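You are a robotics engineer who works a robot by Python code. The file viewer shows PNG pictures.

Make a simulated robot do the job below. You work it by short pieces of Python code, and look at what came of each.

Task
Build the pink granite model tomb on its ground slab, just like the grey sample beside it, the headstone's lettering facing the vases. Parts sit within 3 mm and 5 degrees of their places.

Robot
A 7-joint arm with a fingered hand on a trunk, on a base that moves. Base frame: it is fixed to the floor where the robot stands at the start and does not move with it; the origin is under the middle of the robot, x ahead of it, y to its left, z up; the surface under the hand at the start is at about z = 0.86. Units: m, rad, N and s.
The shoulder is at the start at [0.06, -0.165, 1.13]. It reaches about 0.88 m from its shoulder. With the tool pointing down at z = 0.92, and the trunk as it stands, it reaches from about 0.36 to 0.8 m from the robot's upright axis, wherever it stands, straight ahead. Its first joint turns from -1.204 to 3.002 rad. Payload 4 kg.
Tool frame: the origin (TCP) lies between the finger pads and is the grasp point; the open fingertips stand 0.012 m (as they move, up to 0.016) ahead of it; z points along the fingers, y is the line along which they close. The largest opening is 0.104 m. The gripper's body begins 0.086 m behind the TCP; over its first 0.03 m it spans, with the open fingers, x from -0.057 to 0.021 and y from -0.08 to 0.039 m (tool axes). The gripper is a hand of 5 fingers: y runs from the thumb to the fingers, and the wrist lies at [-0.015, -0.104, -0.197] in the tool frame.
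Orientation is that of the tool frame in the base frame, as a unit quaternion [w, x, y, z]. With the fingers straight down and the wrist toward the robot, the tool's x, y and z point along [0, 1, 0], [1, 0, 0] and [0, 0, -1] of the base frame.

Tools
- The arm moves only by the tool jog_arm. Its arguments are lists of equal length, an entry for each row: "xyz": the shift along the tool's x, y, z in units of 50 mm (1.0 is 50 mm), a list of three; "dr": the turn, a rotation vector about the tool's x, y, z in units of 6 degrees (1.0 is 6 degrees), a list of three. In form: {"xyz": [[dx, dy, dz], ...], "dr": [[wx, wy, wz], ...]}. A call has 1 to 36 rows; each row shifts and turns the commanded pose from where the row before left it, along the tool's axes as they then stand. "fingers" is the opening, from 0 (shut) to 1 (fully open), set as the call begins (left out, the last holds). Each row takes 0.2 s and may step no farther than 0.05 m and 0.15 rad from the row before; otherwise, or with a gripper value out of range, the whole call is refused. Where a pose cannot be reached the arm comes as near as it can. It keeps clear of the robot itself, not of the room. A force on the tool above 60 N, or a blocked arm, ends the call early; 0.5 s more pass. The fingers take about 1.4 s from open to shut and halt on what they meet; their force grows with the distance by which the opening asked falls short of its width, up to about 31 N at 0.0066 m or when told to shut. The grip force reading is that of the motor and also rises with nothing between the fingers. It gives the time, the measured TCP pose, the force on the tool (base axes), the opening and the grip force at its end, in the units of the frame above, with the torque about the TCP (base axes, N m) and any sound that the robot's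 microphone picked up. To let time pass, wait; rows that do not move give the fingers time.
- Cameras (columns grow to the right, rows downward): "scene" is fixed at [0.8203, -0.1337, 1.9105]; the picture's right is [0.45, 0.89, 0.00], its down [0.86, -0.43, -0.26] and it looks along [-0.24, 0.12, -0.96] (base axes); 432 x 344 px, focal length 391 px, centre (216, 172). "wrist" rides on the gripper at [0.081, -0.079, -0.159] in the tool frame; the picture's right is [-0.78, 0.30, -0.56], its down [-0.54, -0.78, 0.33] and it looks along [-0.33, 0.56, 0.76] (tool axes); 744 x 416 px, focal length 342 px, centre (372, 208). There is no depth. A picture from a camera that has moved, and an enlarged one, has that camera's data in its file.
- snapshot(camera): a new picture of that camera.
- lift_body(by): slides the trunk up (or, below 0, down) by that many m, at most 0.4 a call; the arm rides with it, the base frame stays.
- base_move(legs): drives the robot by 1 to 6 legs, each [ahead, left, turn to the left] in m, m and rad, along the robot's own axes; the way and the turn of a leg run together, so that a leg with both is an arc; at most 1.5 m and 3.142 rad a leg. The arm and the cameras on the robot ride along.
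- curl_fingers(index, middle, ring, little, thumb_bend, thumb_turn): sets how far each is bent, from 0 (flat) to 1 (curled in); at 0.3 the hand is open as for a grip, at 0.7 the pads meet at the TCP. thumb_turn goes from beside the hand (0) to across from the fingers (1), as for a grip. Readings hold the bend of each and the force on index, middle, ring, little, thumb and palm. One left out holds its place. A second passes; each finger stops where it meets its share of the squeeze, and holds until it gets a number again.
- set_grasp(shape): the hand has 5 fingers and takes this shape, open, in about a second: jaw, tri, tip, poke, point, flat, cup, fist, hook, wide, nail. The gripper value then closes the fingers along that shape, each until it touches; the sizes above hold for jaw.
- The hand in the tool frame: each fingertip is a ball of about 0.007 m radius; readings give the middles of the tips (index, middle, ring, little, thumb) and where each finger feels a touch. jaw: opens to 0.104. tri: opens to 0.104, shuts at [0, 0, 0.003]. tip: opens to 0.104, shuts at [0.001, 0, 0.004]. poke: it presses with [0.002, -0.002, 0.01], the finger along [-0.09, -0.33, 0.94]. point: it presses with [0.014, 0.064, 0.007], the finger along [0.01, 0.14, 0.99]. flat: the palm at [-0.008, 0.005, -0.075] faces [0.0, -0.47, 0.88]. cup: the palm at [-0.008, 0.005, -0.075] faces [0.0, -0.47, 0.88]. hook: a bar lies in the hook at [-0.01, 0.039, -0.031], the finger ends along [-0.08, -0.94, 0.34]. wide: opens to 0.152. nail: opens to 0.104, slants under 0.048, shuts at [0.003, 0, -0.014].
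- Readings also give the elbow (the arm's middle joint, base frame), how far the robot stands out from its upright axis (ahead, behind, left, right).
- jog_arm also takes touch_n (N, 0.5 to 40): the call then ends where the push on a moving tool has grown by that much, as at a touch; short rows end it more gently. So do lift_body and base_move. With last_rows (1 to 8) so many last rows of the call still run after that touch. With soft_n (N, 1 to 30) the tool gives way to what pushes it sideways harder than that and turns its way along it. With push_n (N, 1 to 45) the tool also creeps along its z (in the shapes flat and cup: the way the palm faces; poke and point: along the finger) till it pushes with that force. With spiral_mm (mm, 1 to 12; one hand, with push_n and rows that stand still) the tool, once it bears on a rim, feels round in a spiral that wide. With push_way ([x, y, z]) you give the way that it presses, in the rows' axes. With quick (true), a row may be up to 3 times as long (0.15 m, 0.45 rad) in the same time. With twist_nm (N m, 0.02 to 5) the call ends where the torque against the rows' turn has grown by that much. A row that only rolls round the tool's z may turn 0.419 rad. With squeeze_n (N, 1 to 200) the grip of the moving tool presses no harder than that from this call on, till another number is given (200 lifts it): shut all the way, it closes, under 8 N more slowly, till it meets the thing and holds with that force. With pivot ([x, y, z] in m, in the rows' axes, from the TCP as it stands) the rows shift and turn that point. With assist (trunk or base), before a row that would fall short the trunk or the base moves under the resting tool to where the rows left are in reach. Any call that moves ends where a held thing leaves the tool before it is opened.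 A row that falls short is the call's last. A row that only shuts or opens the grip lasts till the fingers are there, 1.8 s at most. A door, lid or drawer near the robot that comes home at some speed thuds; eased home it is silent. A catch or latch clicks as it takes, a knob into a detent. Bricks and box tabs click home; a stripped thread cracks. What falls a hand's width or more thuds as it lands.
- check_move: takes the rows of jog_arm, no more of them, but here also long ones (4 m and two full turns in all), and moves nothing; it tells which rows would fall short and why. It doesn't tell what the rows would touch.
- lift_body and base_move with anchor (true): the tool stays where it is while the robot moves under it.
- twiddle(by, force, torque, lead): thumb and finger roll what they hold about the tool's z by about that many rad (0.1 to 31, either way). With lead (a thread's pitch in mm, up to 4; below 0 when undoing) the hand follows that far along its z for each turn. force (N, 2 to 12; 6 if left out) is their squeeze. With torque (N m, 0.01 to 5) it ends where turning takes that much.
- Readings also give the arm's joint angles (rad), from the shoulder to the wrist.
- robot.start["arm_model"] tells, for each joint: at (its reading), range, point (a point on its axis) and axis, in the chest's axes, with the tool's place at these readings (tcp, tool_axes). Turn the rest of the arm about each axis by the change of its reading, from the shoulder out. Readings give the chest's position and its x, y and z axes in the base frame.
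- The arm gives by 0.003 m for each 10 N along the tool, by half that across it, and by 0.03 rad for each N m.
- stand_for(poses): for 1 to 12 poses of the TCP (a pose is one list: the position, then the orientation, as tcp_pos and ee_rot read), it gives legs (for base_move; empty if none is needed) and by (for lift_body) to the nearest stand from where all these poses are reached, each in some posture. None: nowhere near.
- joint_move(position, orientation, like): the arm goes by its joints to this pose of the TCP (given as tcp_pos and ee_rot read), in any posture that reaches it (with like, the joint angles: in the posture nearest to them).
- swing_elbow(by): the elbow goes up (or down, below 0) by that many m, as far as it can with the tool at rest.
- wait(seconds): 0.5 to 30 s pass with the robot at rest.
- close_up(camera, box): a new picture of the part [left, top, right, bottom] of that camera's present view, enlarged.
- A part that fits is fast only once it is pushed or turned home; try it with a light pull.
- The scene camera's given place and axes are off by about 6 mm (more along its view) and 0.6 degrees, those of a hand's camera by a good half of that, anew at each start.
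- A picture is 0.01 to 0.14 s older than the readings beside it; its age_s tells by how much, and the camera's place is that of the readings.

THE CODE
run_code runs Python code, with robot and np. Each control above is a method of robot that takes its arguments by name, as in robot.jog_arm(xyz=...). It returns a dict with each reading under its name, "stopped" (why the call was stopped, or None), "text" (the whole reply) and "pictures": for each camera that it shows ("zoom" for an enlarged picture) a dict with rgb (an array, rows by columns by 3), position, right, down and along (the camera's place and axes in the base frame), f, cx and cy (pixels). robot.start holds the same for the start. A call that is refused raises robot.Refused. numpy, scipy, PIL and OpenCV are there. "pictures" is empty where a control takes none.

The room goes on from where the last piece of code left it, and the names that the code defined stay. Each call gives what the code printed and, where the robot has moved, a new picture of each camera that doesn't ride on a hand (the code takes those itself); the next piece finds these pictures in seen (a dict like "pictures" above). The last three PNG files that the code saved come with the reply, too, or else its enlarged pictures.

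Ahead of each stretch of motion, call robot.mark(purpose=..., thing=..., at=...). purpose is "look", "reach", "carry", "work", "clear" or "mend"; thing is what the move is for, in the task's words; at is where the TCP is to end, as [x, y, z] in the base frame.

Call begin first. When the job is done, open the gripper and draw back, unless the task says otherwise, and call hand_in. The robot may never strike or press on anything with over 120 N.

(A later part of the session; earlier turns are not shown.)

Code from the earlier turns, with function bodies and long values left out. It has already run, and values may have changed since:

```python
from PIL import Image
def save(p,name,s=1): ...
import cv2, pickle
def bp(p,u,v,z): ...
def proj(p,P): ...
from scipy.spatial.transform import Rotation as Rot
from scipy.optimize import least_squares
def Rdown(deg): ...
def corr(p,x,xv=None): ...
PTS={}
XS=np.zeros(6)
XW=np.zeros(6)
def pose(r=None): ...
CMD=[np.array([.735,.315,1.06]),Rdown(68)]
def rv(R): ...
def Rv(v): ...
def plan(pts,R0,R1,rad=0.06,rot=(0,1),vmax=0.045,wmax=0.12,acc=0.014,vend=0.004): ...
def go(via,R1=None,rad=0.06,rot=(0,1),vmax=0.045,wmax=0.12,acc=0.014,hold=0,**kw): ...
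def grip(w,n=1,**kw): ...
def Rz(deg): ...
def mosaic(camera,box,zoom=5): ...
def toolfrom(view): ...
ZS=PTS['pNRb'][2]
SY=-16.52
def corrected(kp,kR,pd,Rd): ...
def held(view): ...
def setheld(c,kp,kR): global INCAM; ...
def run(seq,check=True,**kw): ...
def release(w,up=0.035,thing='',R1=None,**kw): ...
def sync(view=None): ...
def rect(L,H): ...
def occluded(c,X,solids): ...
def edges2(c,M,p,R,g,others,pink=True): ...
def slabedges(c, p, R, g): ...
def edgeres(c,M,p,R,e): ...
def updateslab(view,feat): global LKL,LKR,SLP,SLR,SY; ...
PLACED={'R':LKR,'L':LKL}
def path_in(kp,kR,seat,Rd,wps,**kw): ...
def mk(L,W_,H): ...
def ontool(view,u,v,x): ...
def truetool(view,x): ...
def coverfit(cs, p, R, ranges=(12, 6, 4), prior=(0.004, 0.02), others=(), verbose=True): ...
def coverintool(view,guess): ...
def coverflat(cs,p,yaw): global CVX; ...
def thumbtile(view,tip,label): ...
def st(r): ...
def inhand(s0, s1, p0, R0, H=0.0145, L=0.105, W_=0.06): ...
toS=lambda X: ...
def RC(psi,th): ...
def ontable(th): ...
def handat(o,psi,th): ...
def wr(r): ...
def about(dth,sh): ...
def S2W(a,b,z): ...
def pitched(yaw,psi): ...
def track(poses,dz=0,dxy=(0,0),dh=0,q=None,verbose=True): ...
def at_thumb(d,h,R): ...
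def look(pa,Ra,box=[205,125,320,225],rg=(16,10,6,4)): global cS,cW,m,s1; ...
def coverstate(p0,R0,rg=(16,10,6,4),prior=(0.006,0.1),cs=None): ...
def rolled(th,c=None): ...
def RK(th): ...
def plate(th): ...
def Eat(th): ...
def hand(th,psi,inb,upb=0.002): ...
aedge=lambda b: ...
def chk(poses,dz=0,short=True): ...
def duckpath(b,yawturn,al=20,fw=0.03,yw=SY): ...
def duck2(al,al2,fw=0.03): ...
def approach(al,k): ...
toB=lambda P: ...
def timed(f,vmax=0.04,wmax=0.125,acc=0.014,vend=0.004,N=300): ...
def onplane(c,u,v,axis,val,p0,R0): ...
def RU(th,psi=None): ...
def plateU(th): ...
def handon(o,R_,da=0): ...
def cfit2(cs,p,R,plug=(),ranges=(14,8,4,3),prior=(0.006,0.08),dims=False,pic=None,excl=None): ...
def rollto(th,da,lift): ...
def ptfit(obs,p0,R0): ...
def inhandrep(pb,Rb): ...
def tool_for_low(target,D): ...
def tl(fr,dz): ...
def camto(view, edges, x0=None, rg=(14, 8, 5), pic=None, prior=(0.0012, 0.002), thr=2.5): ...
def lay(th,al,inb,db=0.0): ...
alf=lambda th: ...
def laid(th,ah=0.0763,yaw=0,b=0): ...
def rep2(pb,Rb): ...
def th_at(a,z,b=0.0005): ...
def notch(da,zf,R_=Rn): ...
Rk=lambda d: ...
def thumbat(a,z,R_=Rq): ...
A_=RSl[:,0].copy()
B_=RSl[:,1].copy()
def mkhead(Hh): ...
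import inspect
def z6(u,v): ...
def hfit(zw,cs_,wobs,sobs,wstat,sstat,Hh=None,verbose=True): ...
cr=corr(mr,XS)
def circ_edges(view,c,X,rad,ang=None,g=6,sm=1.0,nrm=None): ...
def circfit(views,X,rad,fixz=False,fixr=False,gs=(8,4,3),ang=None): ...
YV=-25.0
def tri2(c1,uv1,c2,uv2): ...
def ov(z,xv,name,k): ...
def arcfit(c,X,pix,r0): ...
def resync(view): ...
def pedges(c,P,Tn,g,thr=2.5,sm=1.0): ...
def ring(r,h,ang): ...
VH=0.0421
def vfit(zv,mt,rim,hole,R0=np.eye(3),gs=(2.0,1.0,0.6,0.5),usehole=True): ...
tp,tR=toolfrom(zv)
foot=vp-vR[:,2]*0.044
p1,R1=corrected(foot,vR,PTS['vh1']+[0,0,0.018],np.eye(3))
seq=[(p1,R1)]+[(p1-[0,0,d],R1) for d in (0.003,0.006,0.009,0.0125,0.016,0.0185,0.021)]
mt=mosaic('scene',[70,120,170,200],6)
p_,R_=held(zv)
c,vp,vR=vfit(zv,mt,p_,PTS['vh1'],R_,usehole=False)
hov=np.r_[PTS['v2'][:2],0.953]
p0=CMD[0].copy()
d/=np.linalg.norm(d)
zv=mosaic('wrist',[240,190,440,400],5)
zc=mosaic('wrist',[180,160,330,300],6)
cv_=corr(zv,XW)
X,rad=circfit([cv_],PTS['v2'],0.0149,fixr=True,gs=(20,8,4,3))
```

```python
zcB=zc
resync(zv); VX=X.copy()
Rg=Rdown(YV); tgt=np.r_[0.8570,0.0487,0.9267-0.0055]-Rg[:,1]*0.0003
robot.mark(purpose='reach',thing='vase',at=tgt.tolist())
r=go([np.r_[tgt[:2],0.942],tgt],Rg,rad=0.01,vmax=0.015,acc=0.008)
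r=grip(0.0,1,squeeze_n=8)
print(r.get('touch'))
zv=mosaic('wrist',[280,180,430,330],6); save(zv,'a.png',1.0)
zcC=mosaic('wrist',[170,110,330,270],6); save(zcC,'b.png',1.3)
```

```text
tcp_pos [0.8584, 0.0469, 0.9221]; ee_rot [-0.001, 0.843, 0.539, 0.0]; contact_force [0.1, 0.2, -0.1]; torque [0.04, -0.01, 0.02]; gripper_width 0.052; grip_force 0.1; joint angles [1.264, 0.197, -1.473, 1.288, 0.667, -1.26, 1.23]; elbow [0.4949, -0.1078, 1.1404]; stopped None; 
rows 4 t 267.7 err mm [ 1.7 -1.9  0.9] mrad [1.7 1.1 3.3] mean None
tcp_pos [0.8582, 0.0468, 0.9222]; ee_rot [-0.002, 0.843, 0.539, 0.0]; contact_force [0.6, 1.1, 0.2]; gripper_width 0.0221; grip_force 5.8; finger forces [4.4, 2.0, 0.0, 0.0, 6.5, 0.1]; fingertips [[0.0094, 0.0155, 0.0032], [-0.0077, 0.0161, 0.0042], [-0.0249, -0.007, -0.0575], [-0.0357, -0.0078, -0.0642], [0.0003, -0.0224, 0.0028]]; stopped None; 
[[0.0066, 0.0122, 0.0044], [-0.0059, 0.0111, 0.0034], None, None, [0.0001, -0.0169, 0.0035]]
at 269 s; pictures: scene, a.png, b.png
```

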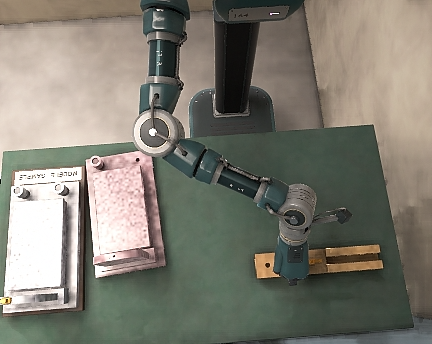

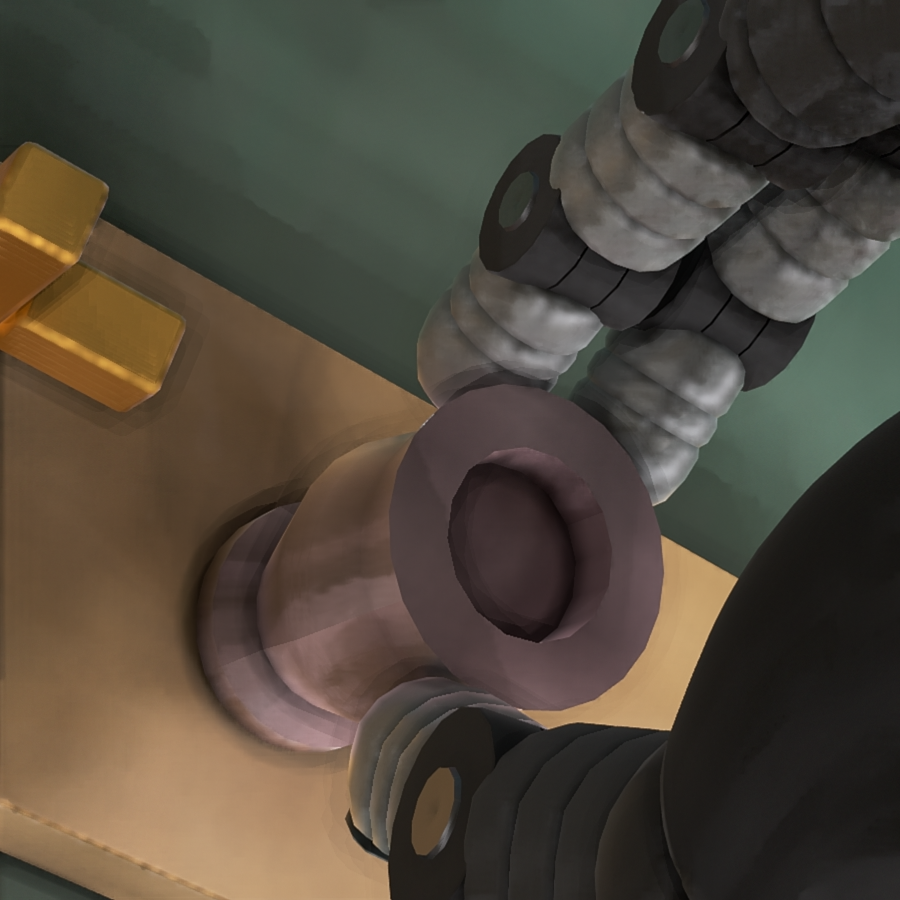

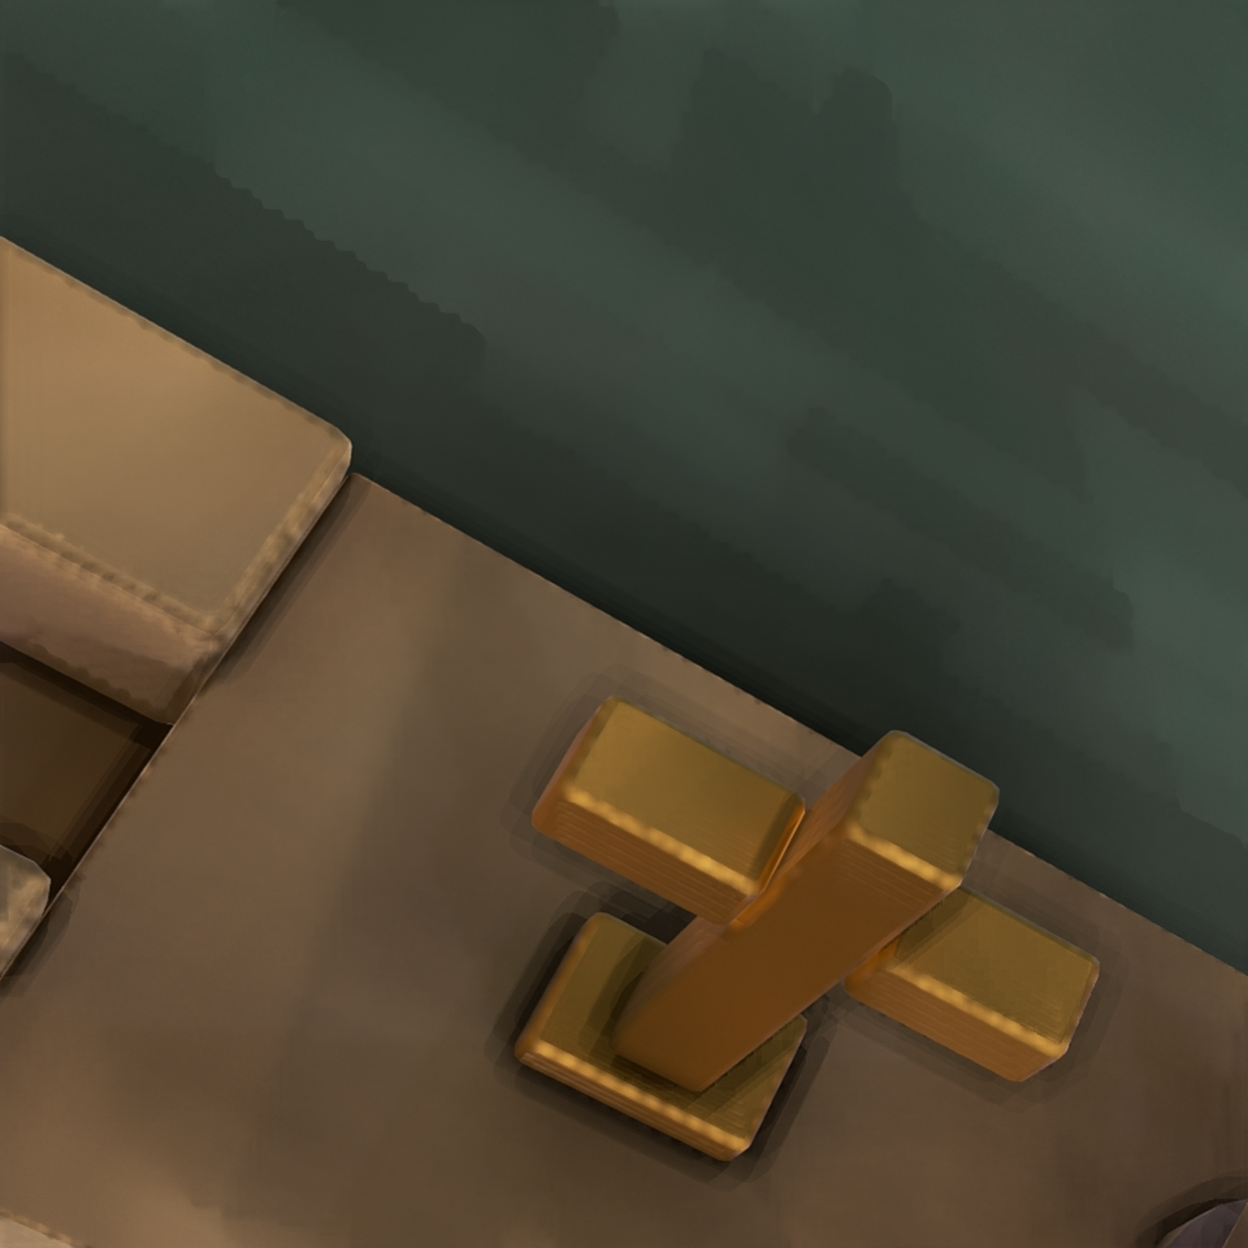

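```python
resync(zv)
cv_=corr(zv,XW); X,rad=circfit([cv_],VX,0.0088,fixr=True,gs=(25,10,5,3)); rin=CMD[1].T@(X-toolfrom(zv)[0]); print('rim in tool',rin)
YP2=SY-80; Rp=Rdown(YP2)
p0=CMD[0].copy(); h=PTS['vh2']-Rp@np.r_[rin[:2]*0.5,0]
robot.mark(purpose='carry',thing='vase',at=[h[0],h[1],0.918])
seq=[(p0+[0,0,d],CMD[1].copy()) for d in (0.004,0.011)]
pts=[p0+[0,0,0.011],p0+[0,0,0.08],np.r_[h[:2],1.01],np.r_[h[:2],0.944]]
seq+=plan(pts,CMD[1],Rp,0.045,(0.08,0.88),0.045,0.12,0.013)
print(len(seq)); print([np.round(toS(q[0]),3).tolist() for q in seq[-7:]])
r=run(seq)
zv=mosaic('wrist',[250,180,440,350],6); mt=mosaic('scene',[90,120,190,200],6)
cv_=corr(zv,XW); tp,tR=toolfrom(zv)
X,rad=circfit([cv_],tp+tR@rin,0.0088,fixr=True,gs=(25,10,5,3))
c,vp,vR=vfit(zv,mt,X,PTS['vh2'],gs=(3,2,1,.6,.5))
```

```text
circle [0.8563 0.0485 0.9289] 0.0088 [41] mad 0.72
rim in tool [ 0.0018 -0.002  -0.0064]
19
[[-0.025, 0.161, 1.008], [-0.056, 0.13, 1.008], [-0.087, 0.098, 1.009], [-0.119, 0.066, 1.006], [-0.134, 0.051, 0.978], [-0.134, 0.05, 0.955], [-0.134, 0.05, 0.944]]
tcp_pos [0.4261, -0.1884, 0.9386]; ee_rot [0.002, 0.998, -0.06, 0.002]; contact_force [0.5, -0.6, -1.0]; torque [0.02, -0.04, 0.03]; gripper_width 0.0213; grip_force 8.7; joint angles [1.527, 1.3, -1.967, 2.421, 0.82, -1.81, 2.473]; elbow [0.1894, -0.2786, 1.2299]; stopped None; 
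rows 19 t 273.8 err mm [ 0.2 -0.2 -5.4] mrad [-4.2 -3.8 -0.4] mean None
circle [ 0.4279 -0.1866  0.9459] 0.0088 [45] mad 0.83
cam [ 1.9  0.1  3.  16.4 -2.9 -0.2] n 115 108 40 mad [np.float64(0.52), np.float64(0.25), np.float64(0.58)] sd [0.3 0.1 0.7 3.1 1.8]
rim along,across,up mm [ 2.4  1.4 70.2]
foot along,across,up mm [ 1.5  3.  26.2]
peg along,across,up mm [ 1.2  3.4 14.2]
at 274 s; pictures: scene, t.png
```

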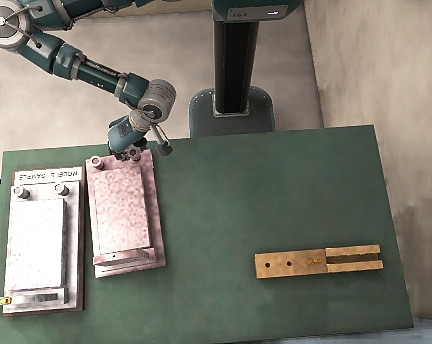

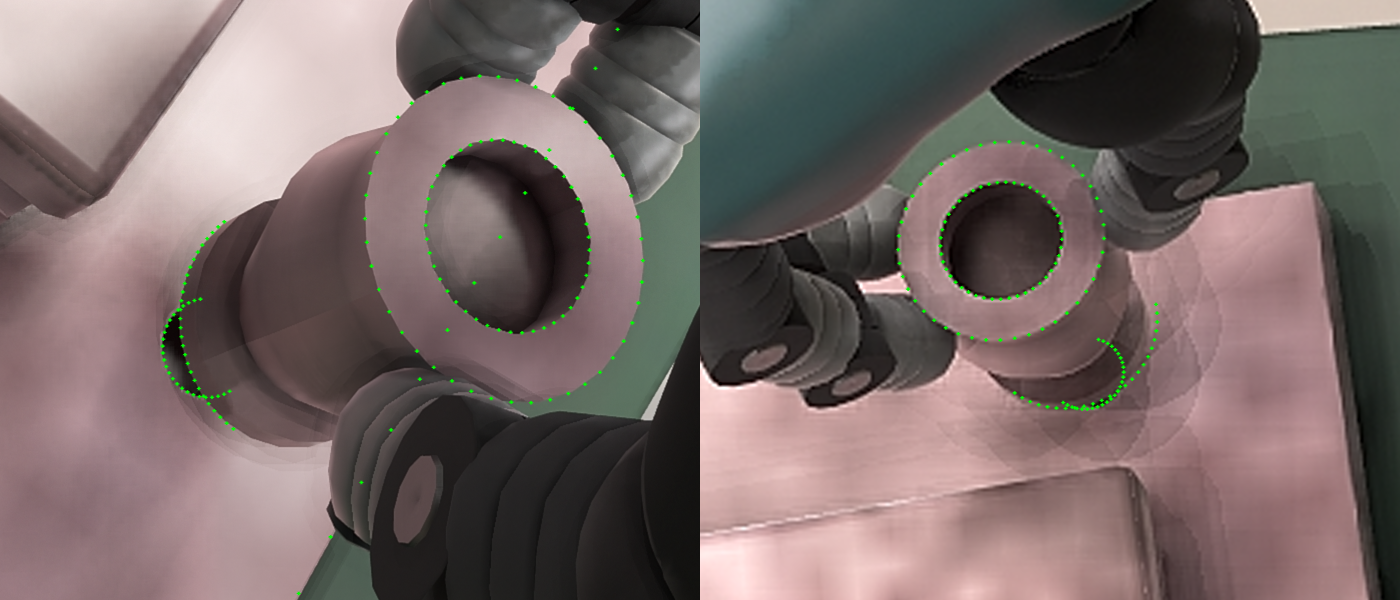

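```python
zv=mosaic('wrist',[190,150,440,416],5)
c0=corr(zv,XW); I=zv['rgb'].copy()
Mc,pc,Rc=PLACED['C']; print(toS(pc),Mc.P.min(0),Mc.P.max(0),Rot.from_matrix(Rc).as_euler('ZYX',degrees=True))
P=[S2W(-.159,b,ZS) for b in np.linspace(-.09,.09,40)]+[S2W(a,.09,ZS) for a in np.linspace(-.159,0,40)]+list(ring(.0057,0,np.arange(0,360,15))[0]+PTS['vh2'])+list(ring(.0088,0,np.arange(0,360,15))[0]+PTS['vh1']+[0,0,.0445])
for q in proj(c0,np.array(P)):
    if abs(q).max()<4000: cv2.circle(I,tuple(np.round(q*16).astype(int)),20,(0,255,0),-1,cv2.LINE_AA,4)
Image.fromarray(I).save('a.png'); print(pose()[0],toolfrom(zv)[0])
Image.fromarray(mt['rgb'][110:290,170:400]).resize((1380,1080),Image.BICUBIC).save('b.png')
```

```text
[0.     0.     0.9026] [-0.109 -0.064  0.   ] [0.109  0.064  0.0125] [-16.8572   0.       0.    ]
[ 0.4261 -0.1884  0.9386] [ 0.4255 -0.1887  0.9394]
at 274 s; pictures: a.png, b.png
```

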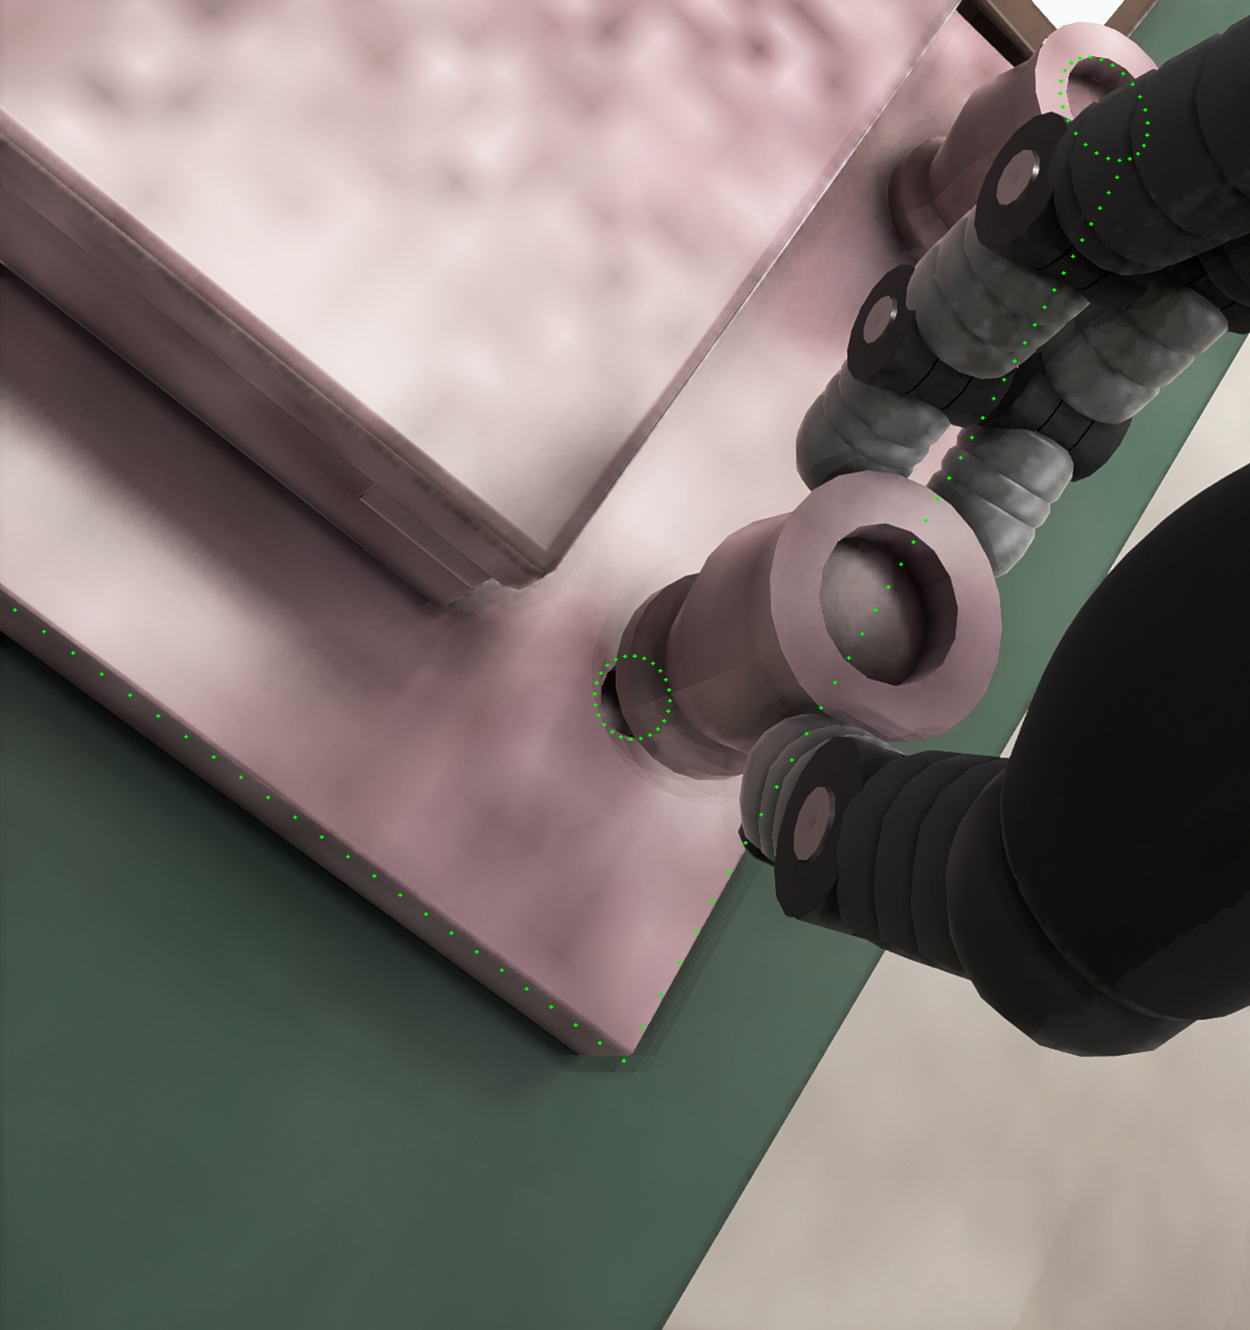

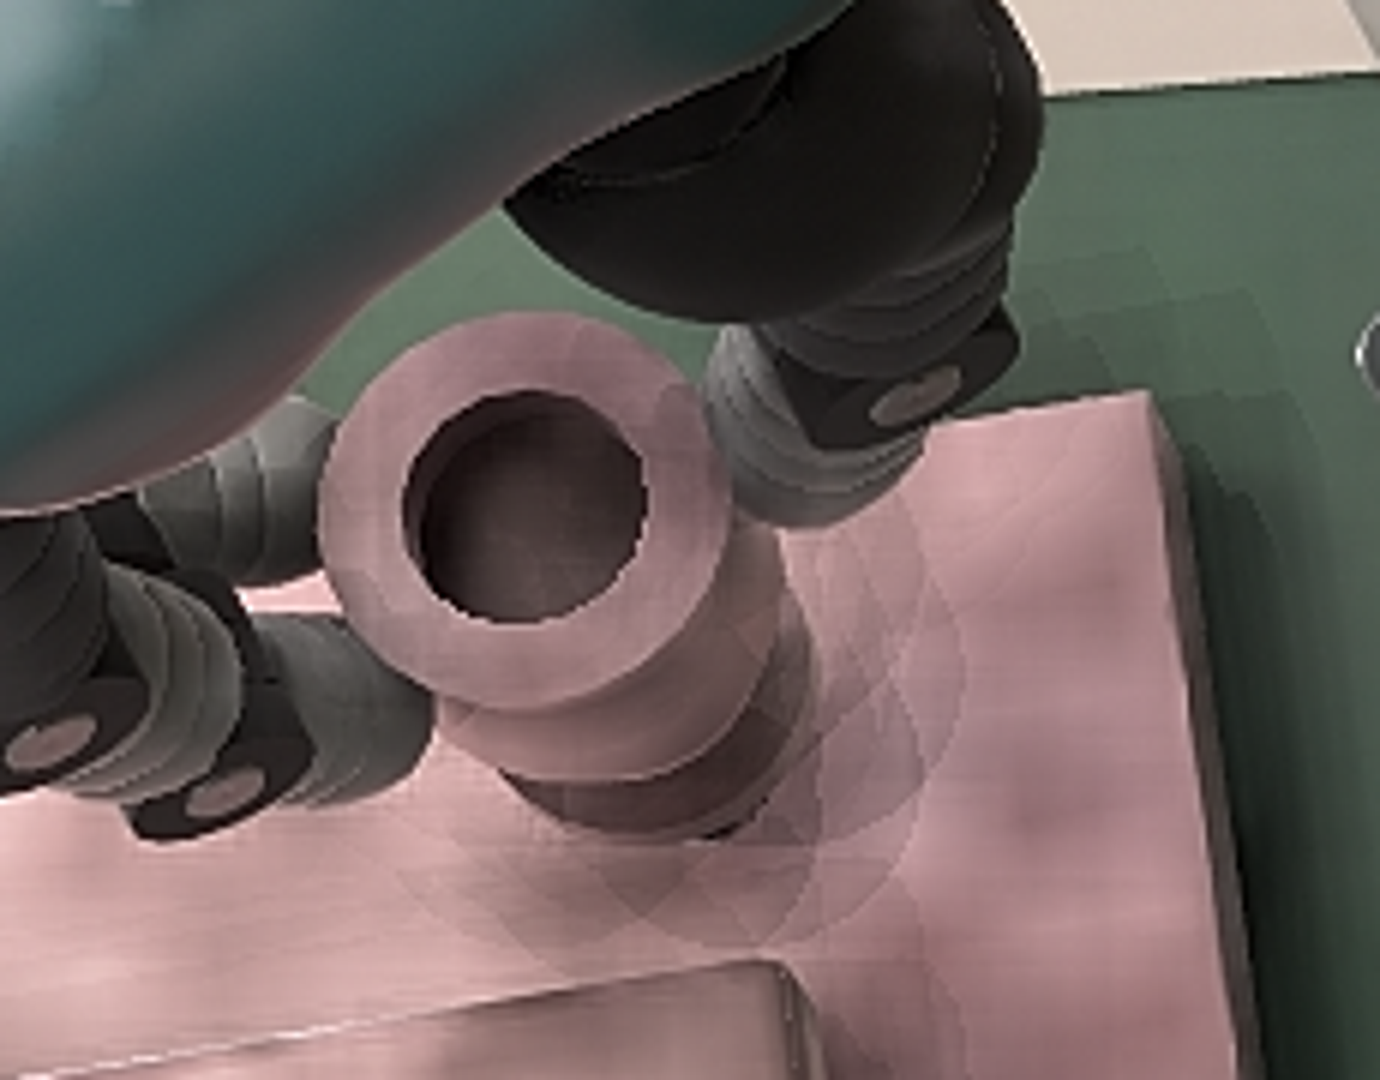

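```python
cs=corr(mt,XS)
cor=bp(cs,170+(1147.5)/6-.5,110+(392.5)/6-.5,ZS); print(toS(cor))
a0,b0=toS(cor)[:2]
def camfit2(zv,obs):
    def f(x):
        c=corr(zv,XW,x); res=[x[:3]/.0012,x[3:]/.002]
        for kind,G,uv in obs:
            uv=np.array(uv,float)
            if kind=='p': res.append((proj(c,G)-uv)/1.5)
            else:
                Q=proj(c,G); d=np.linalg.norm(Q-uv,axis=1); k=int(np.clip(d.argmin(),1,len(Q)-2)); t=Q[k+1]-Q[k-1]; t/=np.linalg.norm(t); res.append([(t[0]*(uv-Q[k])[1]-t[1]*(uv-Q[k])[0])/1.5])
        return np.concatenate(res)
    s=least_squares(f,np.zeros(6),x_scale=.001); print('cam',(s.x*1e3).round(1),s.fun[6:].round(1)); return s.x
Le=np.array([S2W(a,b0+0.0002*(a+.16)/.32,ZS) for a in np.linspace(a0,0,200)]); Fe=np.array([S2W(a0,b,ZS) for b in np.linspace(-.09,b0,200)]); Hr=ring(.0057,0,np.arange(0,360,2))[0]+PTS['vh2']
Image.fromarray(zv['rgb'][640:780,570:710]).resize((980,980),Image.BICUBIC).save('a.png')
Image.fromarray(zv['rgb'][830:1080,420:780]).resize((1440,1000),Image.BICUBIC).save('b.png')
```

```text
[-0.1584  0.0895  0.8786]
at 274 s; pictures: a.png, b.png
```

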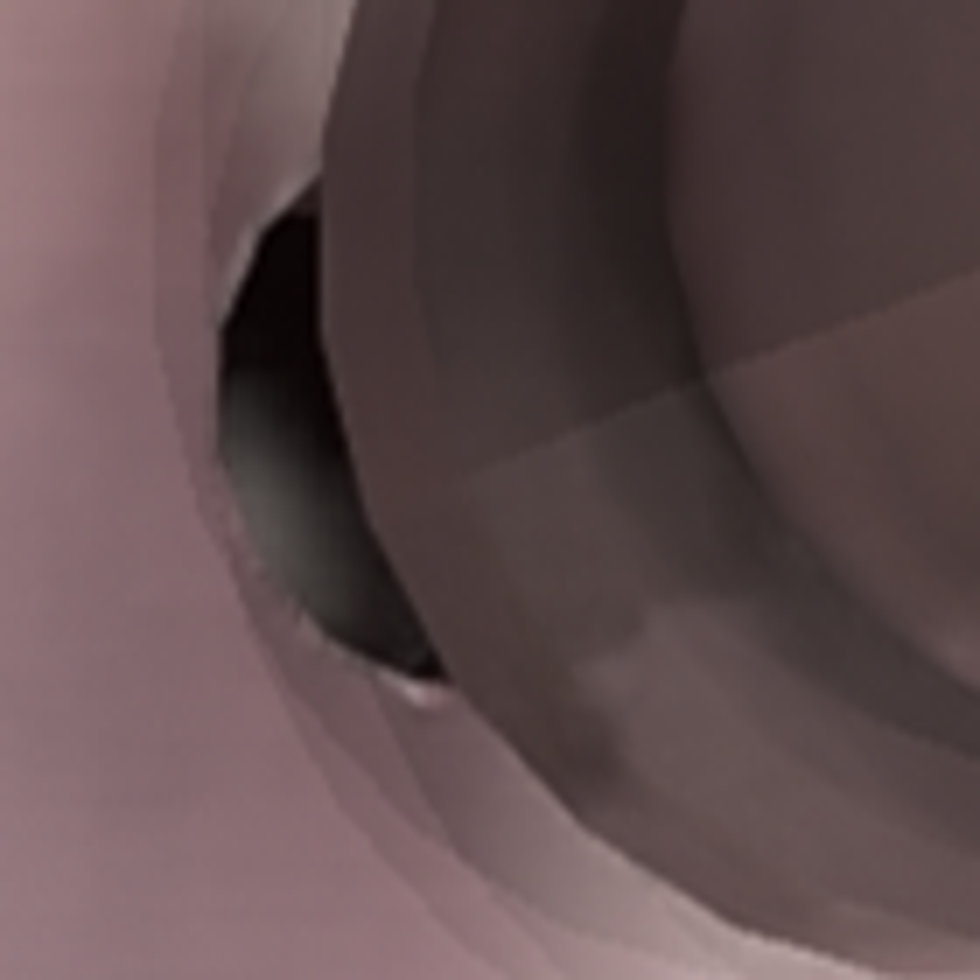

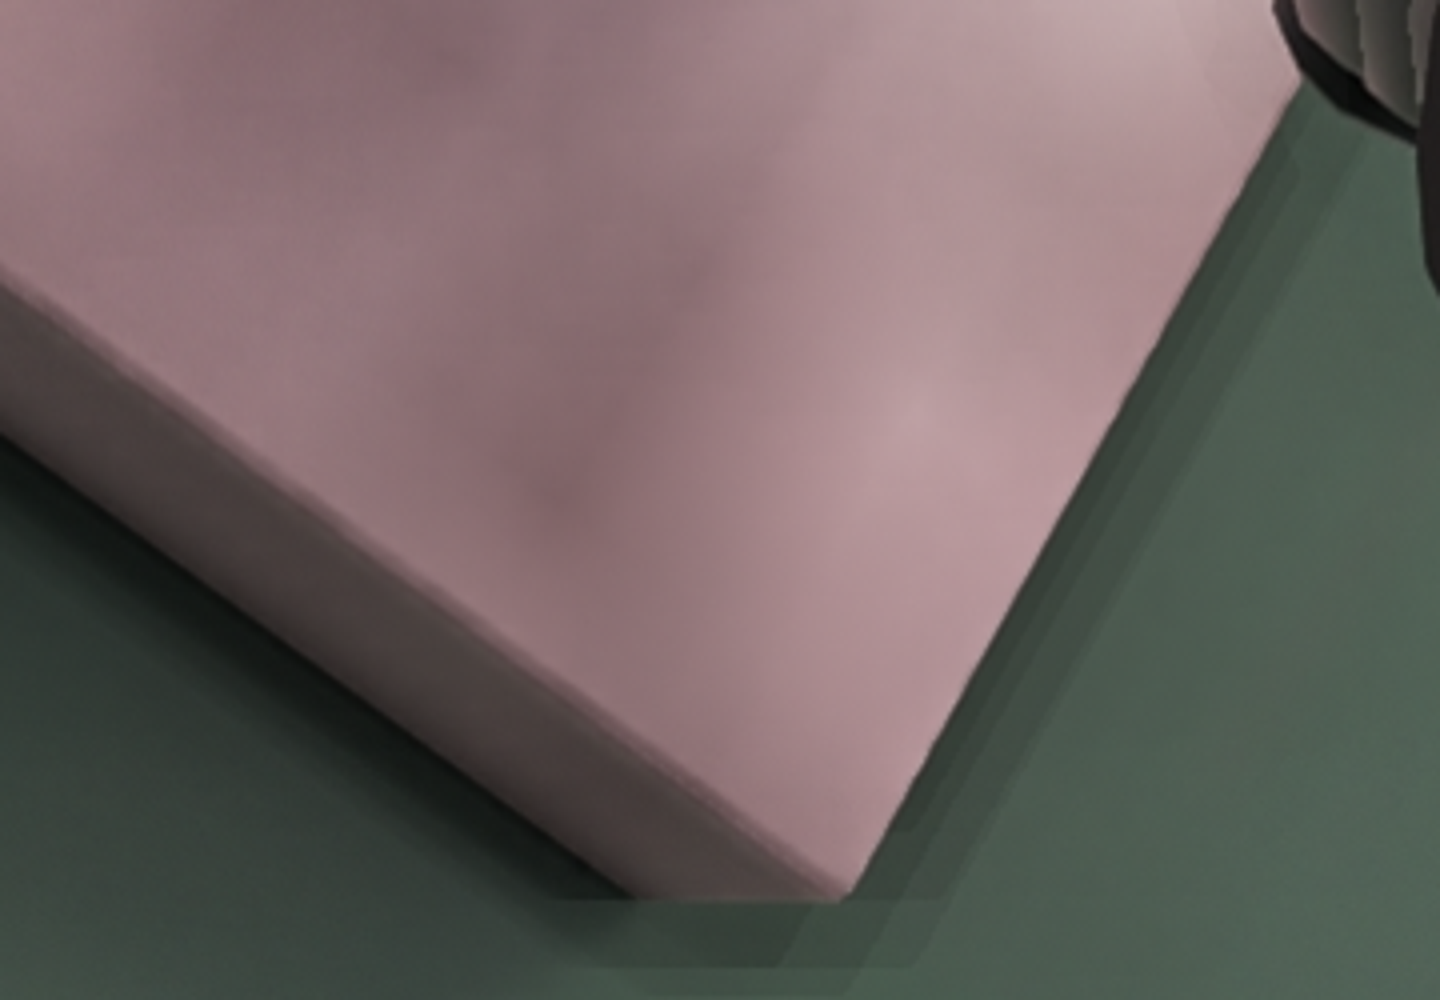

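```python
h7=lambda u,v:(570+(u+.5)/7-.5,640+(v+.5)/7-.5); s4=lambda u,v:(420+(u+.5)/4-.5,830+(v+.5)/4-.5)
obs=[('p',cor,s4(848,897)),('l',Le,s4(0,272)),('l',Le,(0,585)),('l',Fe,s4(1300,82))]+[('l',Hr,h7(*q)) for q in[(315,178),(257,235),(218,335),(219,460),(252,560),(325,640),(420,682)]]
xv=camfit2(zv,obs)
src=inspect.getsource(vfit).replace('usehole=True):','usehole=True,xv=None):').replace('x=np.zeros(11);','xv0=np.zeros(6) if xv is None else xv; x=np.r_[xv0,np.zeros(5)];').replace("np.r_[x[:3]/.0012,x[3:6]/.002,","np.r_[np.tile((x[:3]-xv0[:3])/(.0012 if xv is None else .0003),8)/2.8,np.tile((x[3:6]-xv0[3:])/(.002 if xv is None else .001),8)/2.8,").replace("er(c,St[0],Et)/1.5]","er(c,St[0],Et)/(1.5 if xv is None else 1e3)]")
exec(src)
X,rad=circfit([corr(zv,XW,xv)],X,0.0088,fixr=True,gs=(25,10,5,3))
c,vp,vR=vfit(zv,mt,X,PTS['vh2'],gs=(2,1,.6,.5),xv=xv)
```

```text
cam [ 1.   0.4  0.  -0.7 -0.1  0.5] [-1.6 -0.1  0.3  1.  -1.  -0.2  0.7  0.8  0.8  1.2  0.7 -0.2]
circle [ 0.4289 -0.1863  0.9458] 0.0088 [45] mad 0.63
cam [ 0.7 -0.1  0.2 -0.6 -0.1  0.4] n 117 108 38 mad [np.float64(0.47), np.float64(0.22), np.float64(2.26)] sd [0.2 0.1 0.4 2.5 1.9]
rim along,across,up mm [ 1.3  0.9 67.2]
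foot along,across,up mm [ 0.4  1.7 23.2]
peg along,across,up mm [ 0.2  1.9 11.2]
at 274 s; pictures: t.png
```

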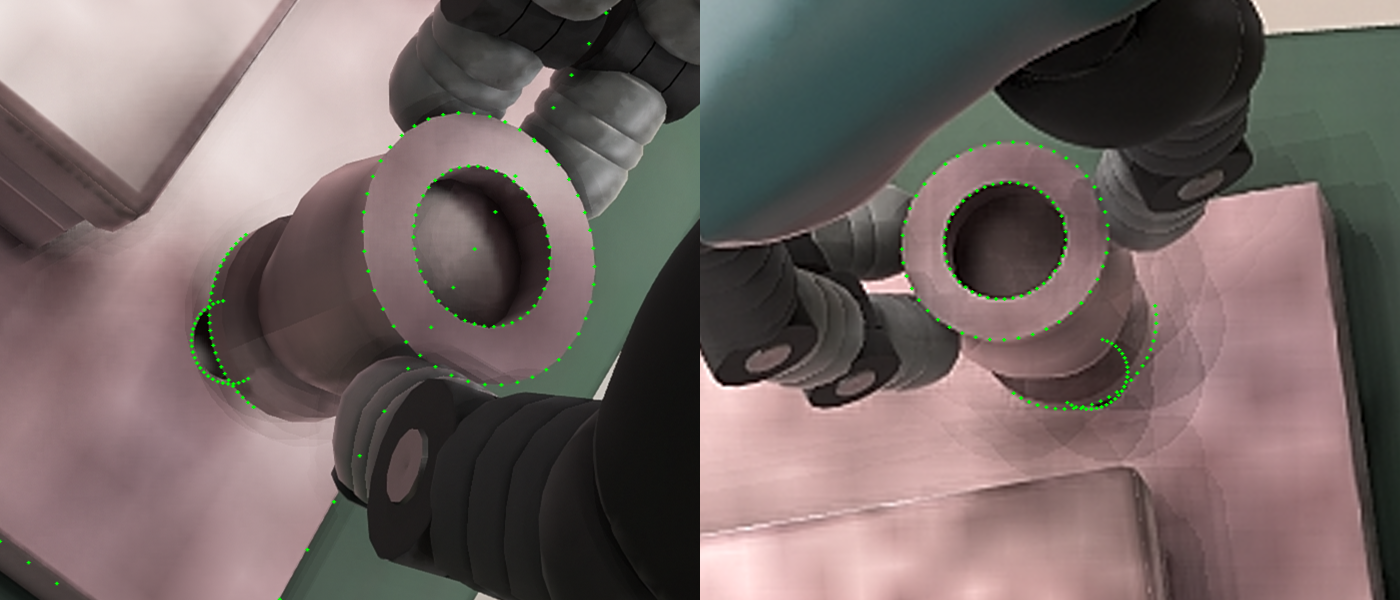

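```python
resync(zv); setheld(c,vp,vR)
foot=vp-vR[:,2]*0.044-A_*0.0004-B_*0.0004-[0,0,0.0012]
p1,R1=corrected(foot,vR,PTS['vh2']+[0,0,0.017],np.eye(3))
seq=[(p1,R1)]+[(p1-[0,0,d],R1) for d in (0.003,0.006,0.009,0.0125,0.0155,0.018,0.0205)]
r=run(seq,touch_n=3.0)
zv=mosaic('wrist',[190,150,440,416],5); mt=mosaic('scene',[90,120,190,200],6)
p_,R_=held(zv); c,vp,vR=vfit(zv,mt,p_,PTS['vh2'],R_,usehole=False,xv=np.zeros(6))
```

```text
tcp_pos [0.4254, -0.188, 0.9188]; ee_rot [0.011, 0.998, -0.059, 0.011]; contact_force [-0.4, -0.5, -0.5]; torque [0.0, 0.0, -0.01]; gripper_width 0.0214; grip_force 8.5; joint angles [1.506, 1.269, -2.04, 2.41, 0.745, -1.782, 2.541]; elbow [0.198, -0.2793, 1.2261]; stopped stopped in row 8: the force on the tool changed by as much as was asked; the commanded pose now lies on the row's line, as far along as the tool got; 
rows 8 t 276.2 err mm [0.6 0.9 0. ] mrad [ 2.9 -3.1  1.5] mean None
cam [ 1.6 -0.2 -0.1  0.2  0.4 -0. ] n 114 102 13 mad [np.float64(0.48), np.float64(0.23), np.float64(1.18)] sd [0.2 0.1 0.4 3.3 2.2]
rim along,across,up mm [-0.9  1.4 44.5]
foot along,across,up mm [-0.9  1.7  0.5]
peg along,across,up mm [ -0.9   1.8 -11.5]
at 276 s; pictures: scene, t.png
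```

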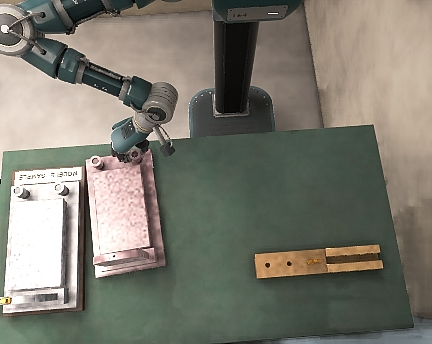

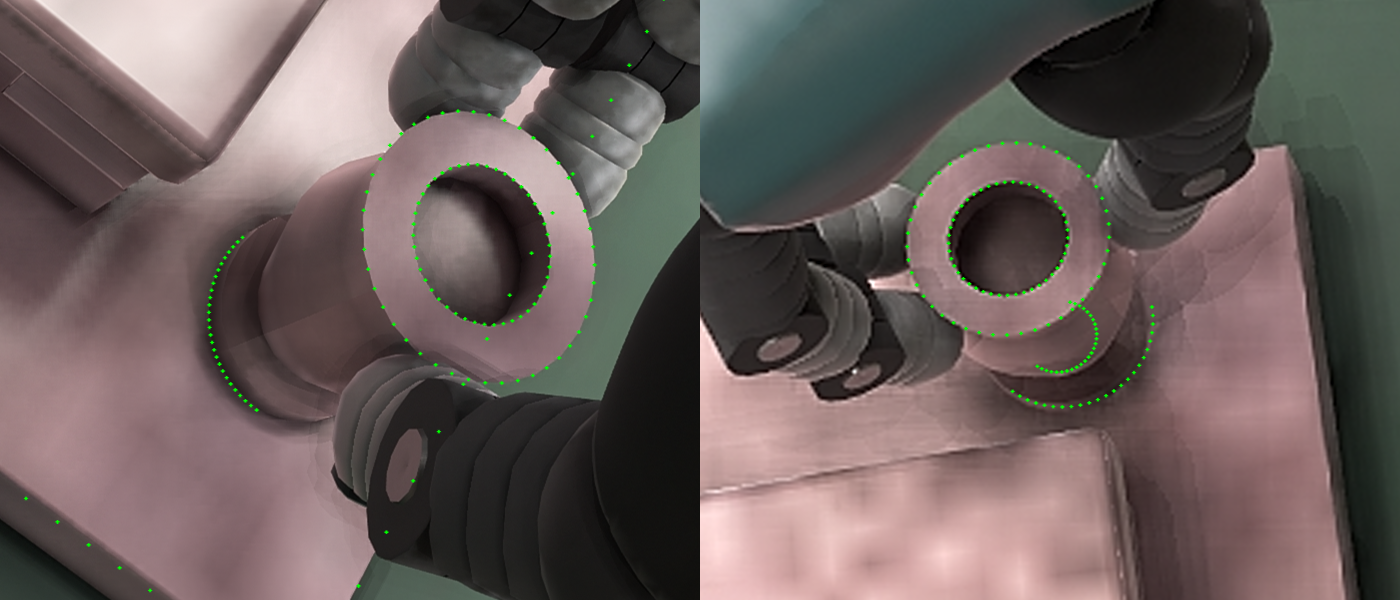

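```python
from itertools import product
# cross frame: origin at underside centre of its foot plate, x along the arms, z up
CD=dict(pw=.004,pt=.004,H=.055,bl=.018,bz=.038,bh=.004,bt=.004,fx=.009,fy=.006,fh=.003,rho=.0007)
def cboxes(D): return [((0,0,(D['H']+D['fh'])/2),(D['pw'],D['pt'],(D['H']-D['fh'])/2)),((0,0,D['bz']),(D['bl'],D['bt'],D['bh'])),((0,0,D['fh']/2),(D['fx'],D['fy'],D['fh']/2))]
def csamples(c,p,R,D,step=.0012):
    o=R.T@(c['position']-p); B=cboxes(D); S=[]
    hulls=[cv2.convexHull(proj(c,(np.array(ce)+np.array(list(product((-1,1),repeat=3)))*np.array(h))@R.T+p).astype(np.float32)) for ce,h in B]
    for bi,(ce,h) in enumerate(B):
        ce=np.array(ce); h=np.array(h)
        for ax in range(3):
            i,j=[k for k in range(3) if k!=ax]
            for si,sj in product((-1,1),repeat=2):
                vi=si*(o[i]-ce[i])>h[i]; vj=sj*(o[j]-ce[j])>h[j]
                if vi==vj: continue
                n=max(2,int(2*h[ax]/step)); L=1-.001/h[ax]
                for t in np.linspace(-L,L,n):
                    u=np.zeros(3); u[ax]=t; u[i]=si; u[j]=sj; X=p+R@(ce+u*h); uv=proj(c,X); k=c['f']/((X-c['position'])@c['along'])
                    if any(cv2.pointPolygonTest(hh,(float(uv[0]),float(uv[1])),True)>-0.0006*k for b,hh in enumerate(hulls) if b!=bi): continue
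                    tv=proj(c,X+R[:,ax]*1e-4)-uv; tv/=np.linalg.norm(tv); nn=np.array([-tv[1],tv[0]])
                    if nn@(uv-proj(c,p+R@ce))<0: nn=-nn
                    S.append((bi,*u,*nn))
    return np.array(S)
def cpred(c,p,R,D,S):
    B=cboxes(D); ce=np.array([b[0] for b in B])[S[:,0].astype(int)]; h=np.array([b[1] for b in B])[S[:,0].astype(int)]-D['rho']
    X=(ce+S[:,1:4]*h)@R.T+p; d=X-c['position']; d/=np.linalg.norm(d,axis=1)[:,None]
    ax=np.eye(3)[np.argmin(np.abs(S[:,1:4]),1)]@R.T; w=np.cross(ax,d); w/=np.linalg.norm(w,axis=1)[:,None]
    sg=np.sign(((proj(c,X+w*1e-4)-proj(c,X))*S[:,4:6]).sum(1)); return proj(c,X+w*sg[:,None]*D['rho'])
def brass(c):
    if 'br' not in c:
        im=cv2.GaussianBlur(c['rgb'].astype(np.float32),(0,0),1.0); c['br']=((im[...,0]-im[...,2])/(im[...,0]+12)*200).astype(np.float32)
    return c['br']
def cmeas(c,p,R,D,gmm):
    S=csamples(c,p,R,D); uv=cpred(c,p,R,D,S); g=max(2.0,gmm*c['f']/((p-c['position'])@c['along'])/1000); im=brass(c); keep=[];out=[]
    tt=np.arange(-g-3,g+3.01,.25)
    for i,(q,n) in enumerate(zip(uv,S[:,4:6])):
        Q=q+tt[None,:,None]*n+np.arange(-2,3)[:,None,None]*np.array([-n[1],n[0]])
        if Q.min()<1 or Q[...,0].max()>im.shape[1]-2 or Q[...,1].max()>im.shape[0]-2: continue
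        pr=cv2.remap(im,Q[...,0].astype(np.float32),Q[...,1].astype(np.float32),cv2.INTER_LINEAR).mean(0); gg=-np.gradient(pr,.25); k=np.argmax(gg[12:-12])+12
        if gg[k]>4 and 12<k<len(tt)-13 and pr[k-10]>95: keep.append(i); out.append(q+n*tt[k])
    return S[keep],np.array(out).reshape(-1,2)
def cdraw(c,p,R,D,name=None,k=1,size=330,extra=()):
    I=cv2.resize(c['rgb'],None,fx=k,fy=k,interpolation=cv2.INTER_CUBIC)
    for q in (np.vstack([cpred(c,p,R,D,csamples(c,p,R,D))]+[proj(c,e) for e in extra])+.5)*k-.5:
        if abs(q).max()<4000: cv2.circle(I,tuple(np.round(q*16).astype(int)),18,(0,255,0),-1,cv2.LINE_AA,4)
    u,v=((proj(c,p+R[:,2]*.025)+.5)*k).astype(int); return np.array(Image.fromarray(I).crop((u-size,v-size,u+size,v+size)))
cB,cC=corr(zcB,XW),corr(zcC,XW)
d13=lambda u,v:((u+.5)/1.3-.5,(v+.5)/1.3-.5)
pB={(1,-1,'t'):(693,487),(-1,-1,'t'):(785,528),(-1,1,'t'):(748,617),(1,1,'t'):(653,572),(1,-1,'b'):(455,452),(1,1,'b'):(413,531),(-1,-1,'b'):(882,668),(-1,1,'b'):(850,748),(1,1,'u'):(390,553),(-1,1,'u'):(820,770),(1,-1,'f'):(453,617),(1,1,'f'):(388,738),(-1,1,'f'):(578,822),(-1,-1,'f'):(641,711),(1,1,'p'):(467,737),(-1,1,'p'):(545,771)}
pC={(1,-1,'t'):(893,729),(-1,-1,'t'):(1000,788),(-1,1,'t'):(955,886),(1,1,'t'):(847,828),(1,-1,'b'):(610,697),(1,1,'b'):(562,793),(-1,-1,'b'):(1100,962),(-1,1,'b'):(1062,1052),(1,1,'u'):(531,823),(-1,1,'u'):(1020,1083),(1,-1,'f'):(598,911),(1,1,'f'):(523,1047),(-1,1,'f'):(743,1150),(-1,-1,'f'):(808,1018),(1,1,'p'):(612,1048),(-1,1,'p'):(698,1092)}
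def cpt(D,k):
    sx,sy,t=k; e=.0002
    return np.array({'t':(sx*(D['pw']-e),sy*(D['pt']-e),D['H']-e),'b':(sx*(D['bl']-e),sy*(D['bt']-e),D['bz']+D['bh']-e),'u':(sx*(D['bl']-e),sy*(D['bt']-e),D['bz']-D['bh']+e),'f':(sx*(D['fx']-e),sy*(D['fy']-e),D['fh']-e),'p':(sx*(D['pw']-e),sy*(D['pt']-e),D['fh'])}[t])
keys=['pw','pt','H','bl','bz','bh','bt','fx','fy','fh']; p0=np.array([0.8783,0.0995,0.8822]); R0=Rz(67.7); D0=dict(CD)
def un(x): return p0+x[:3],Rz(np.degrees(x[3]))@R0,dict(D0,**{k:D0[k]+v for k,v in zip(keys,x[4:14])}),corr(zcB,XW,x[14:20]),corr(zcC,XW,x[20:26])
E=None
def f(x):
    p,R,D,a,b=un(x); res=[x[:2]/.003,[x[2]/.0005],x[4:14]/.005,x[14:17]/.001,x[17:20]/.002,x[20:23]/.001,x[23:26]/.002]
    for c_,P in((a,pB),(b,pC)): res+=[(proj(c_,p+R@cpt(D,k))-d13(*q))/3 for k,q in P.items()]
    if E: res+=[np.arcsinh(((cpred(c_,p,R,D,S)-uv)*S[:,4:6]).sum(1)/sg) for c_,(S,uv),sg in zip((a,b,cr),E,(1.2,1.2,.8))]
    return np.concatenate(res)
x=least_squares(f,np.zeros(26),x_scale=.001).x
for g in(1,.6):
    p,R,D,a,b=un(x); E=[cmeas(c_,p,R,D,g) for c_ in(a,b,cr)]; x=least_squares(f,x,x_scale=.001).x
p,R,D,a,b=un(x); print(p,np.degrees(x[3])+67.7,{k:round(v*1e3,2) for k,v in D.items()},[len(e[0]) for e in E],(x[14:]*1e3).round(1))
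CP,CR,CD=p,R,D
Image.fromarray(np.hstack([cdraw(a,p,R,D,size=260),cdraw(b,p,R,D,size=260),cdraw(cr,p,R,D,k=4,size=260)])).save('a.png')
```

```text
[0.8781 0.0993 0.8821] 67.77764009114117 {'pw': np.float64(3.91), 'pt': np.float64(3.87), 'H': np.float64(56.54), 'bl': np.float64(17.83), 'bz': np.float64(38.49), 'bh': np.float64(4.09), 'bt': np.float64(3.75), 'fx': np.float64(8.78), 'fy': np.float64(5.89), 'fh': np.float64(5.09), 'rho': 0.7} [128, 130, 76] [ 0.4  0.1  1.2  1.2 -0.5 -0.2  0.1  0.9 -0.3  1.7 -2.3  1.2]
at 276 s; pictures: a.png
```

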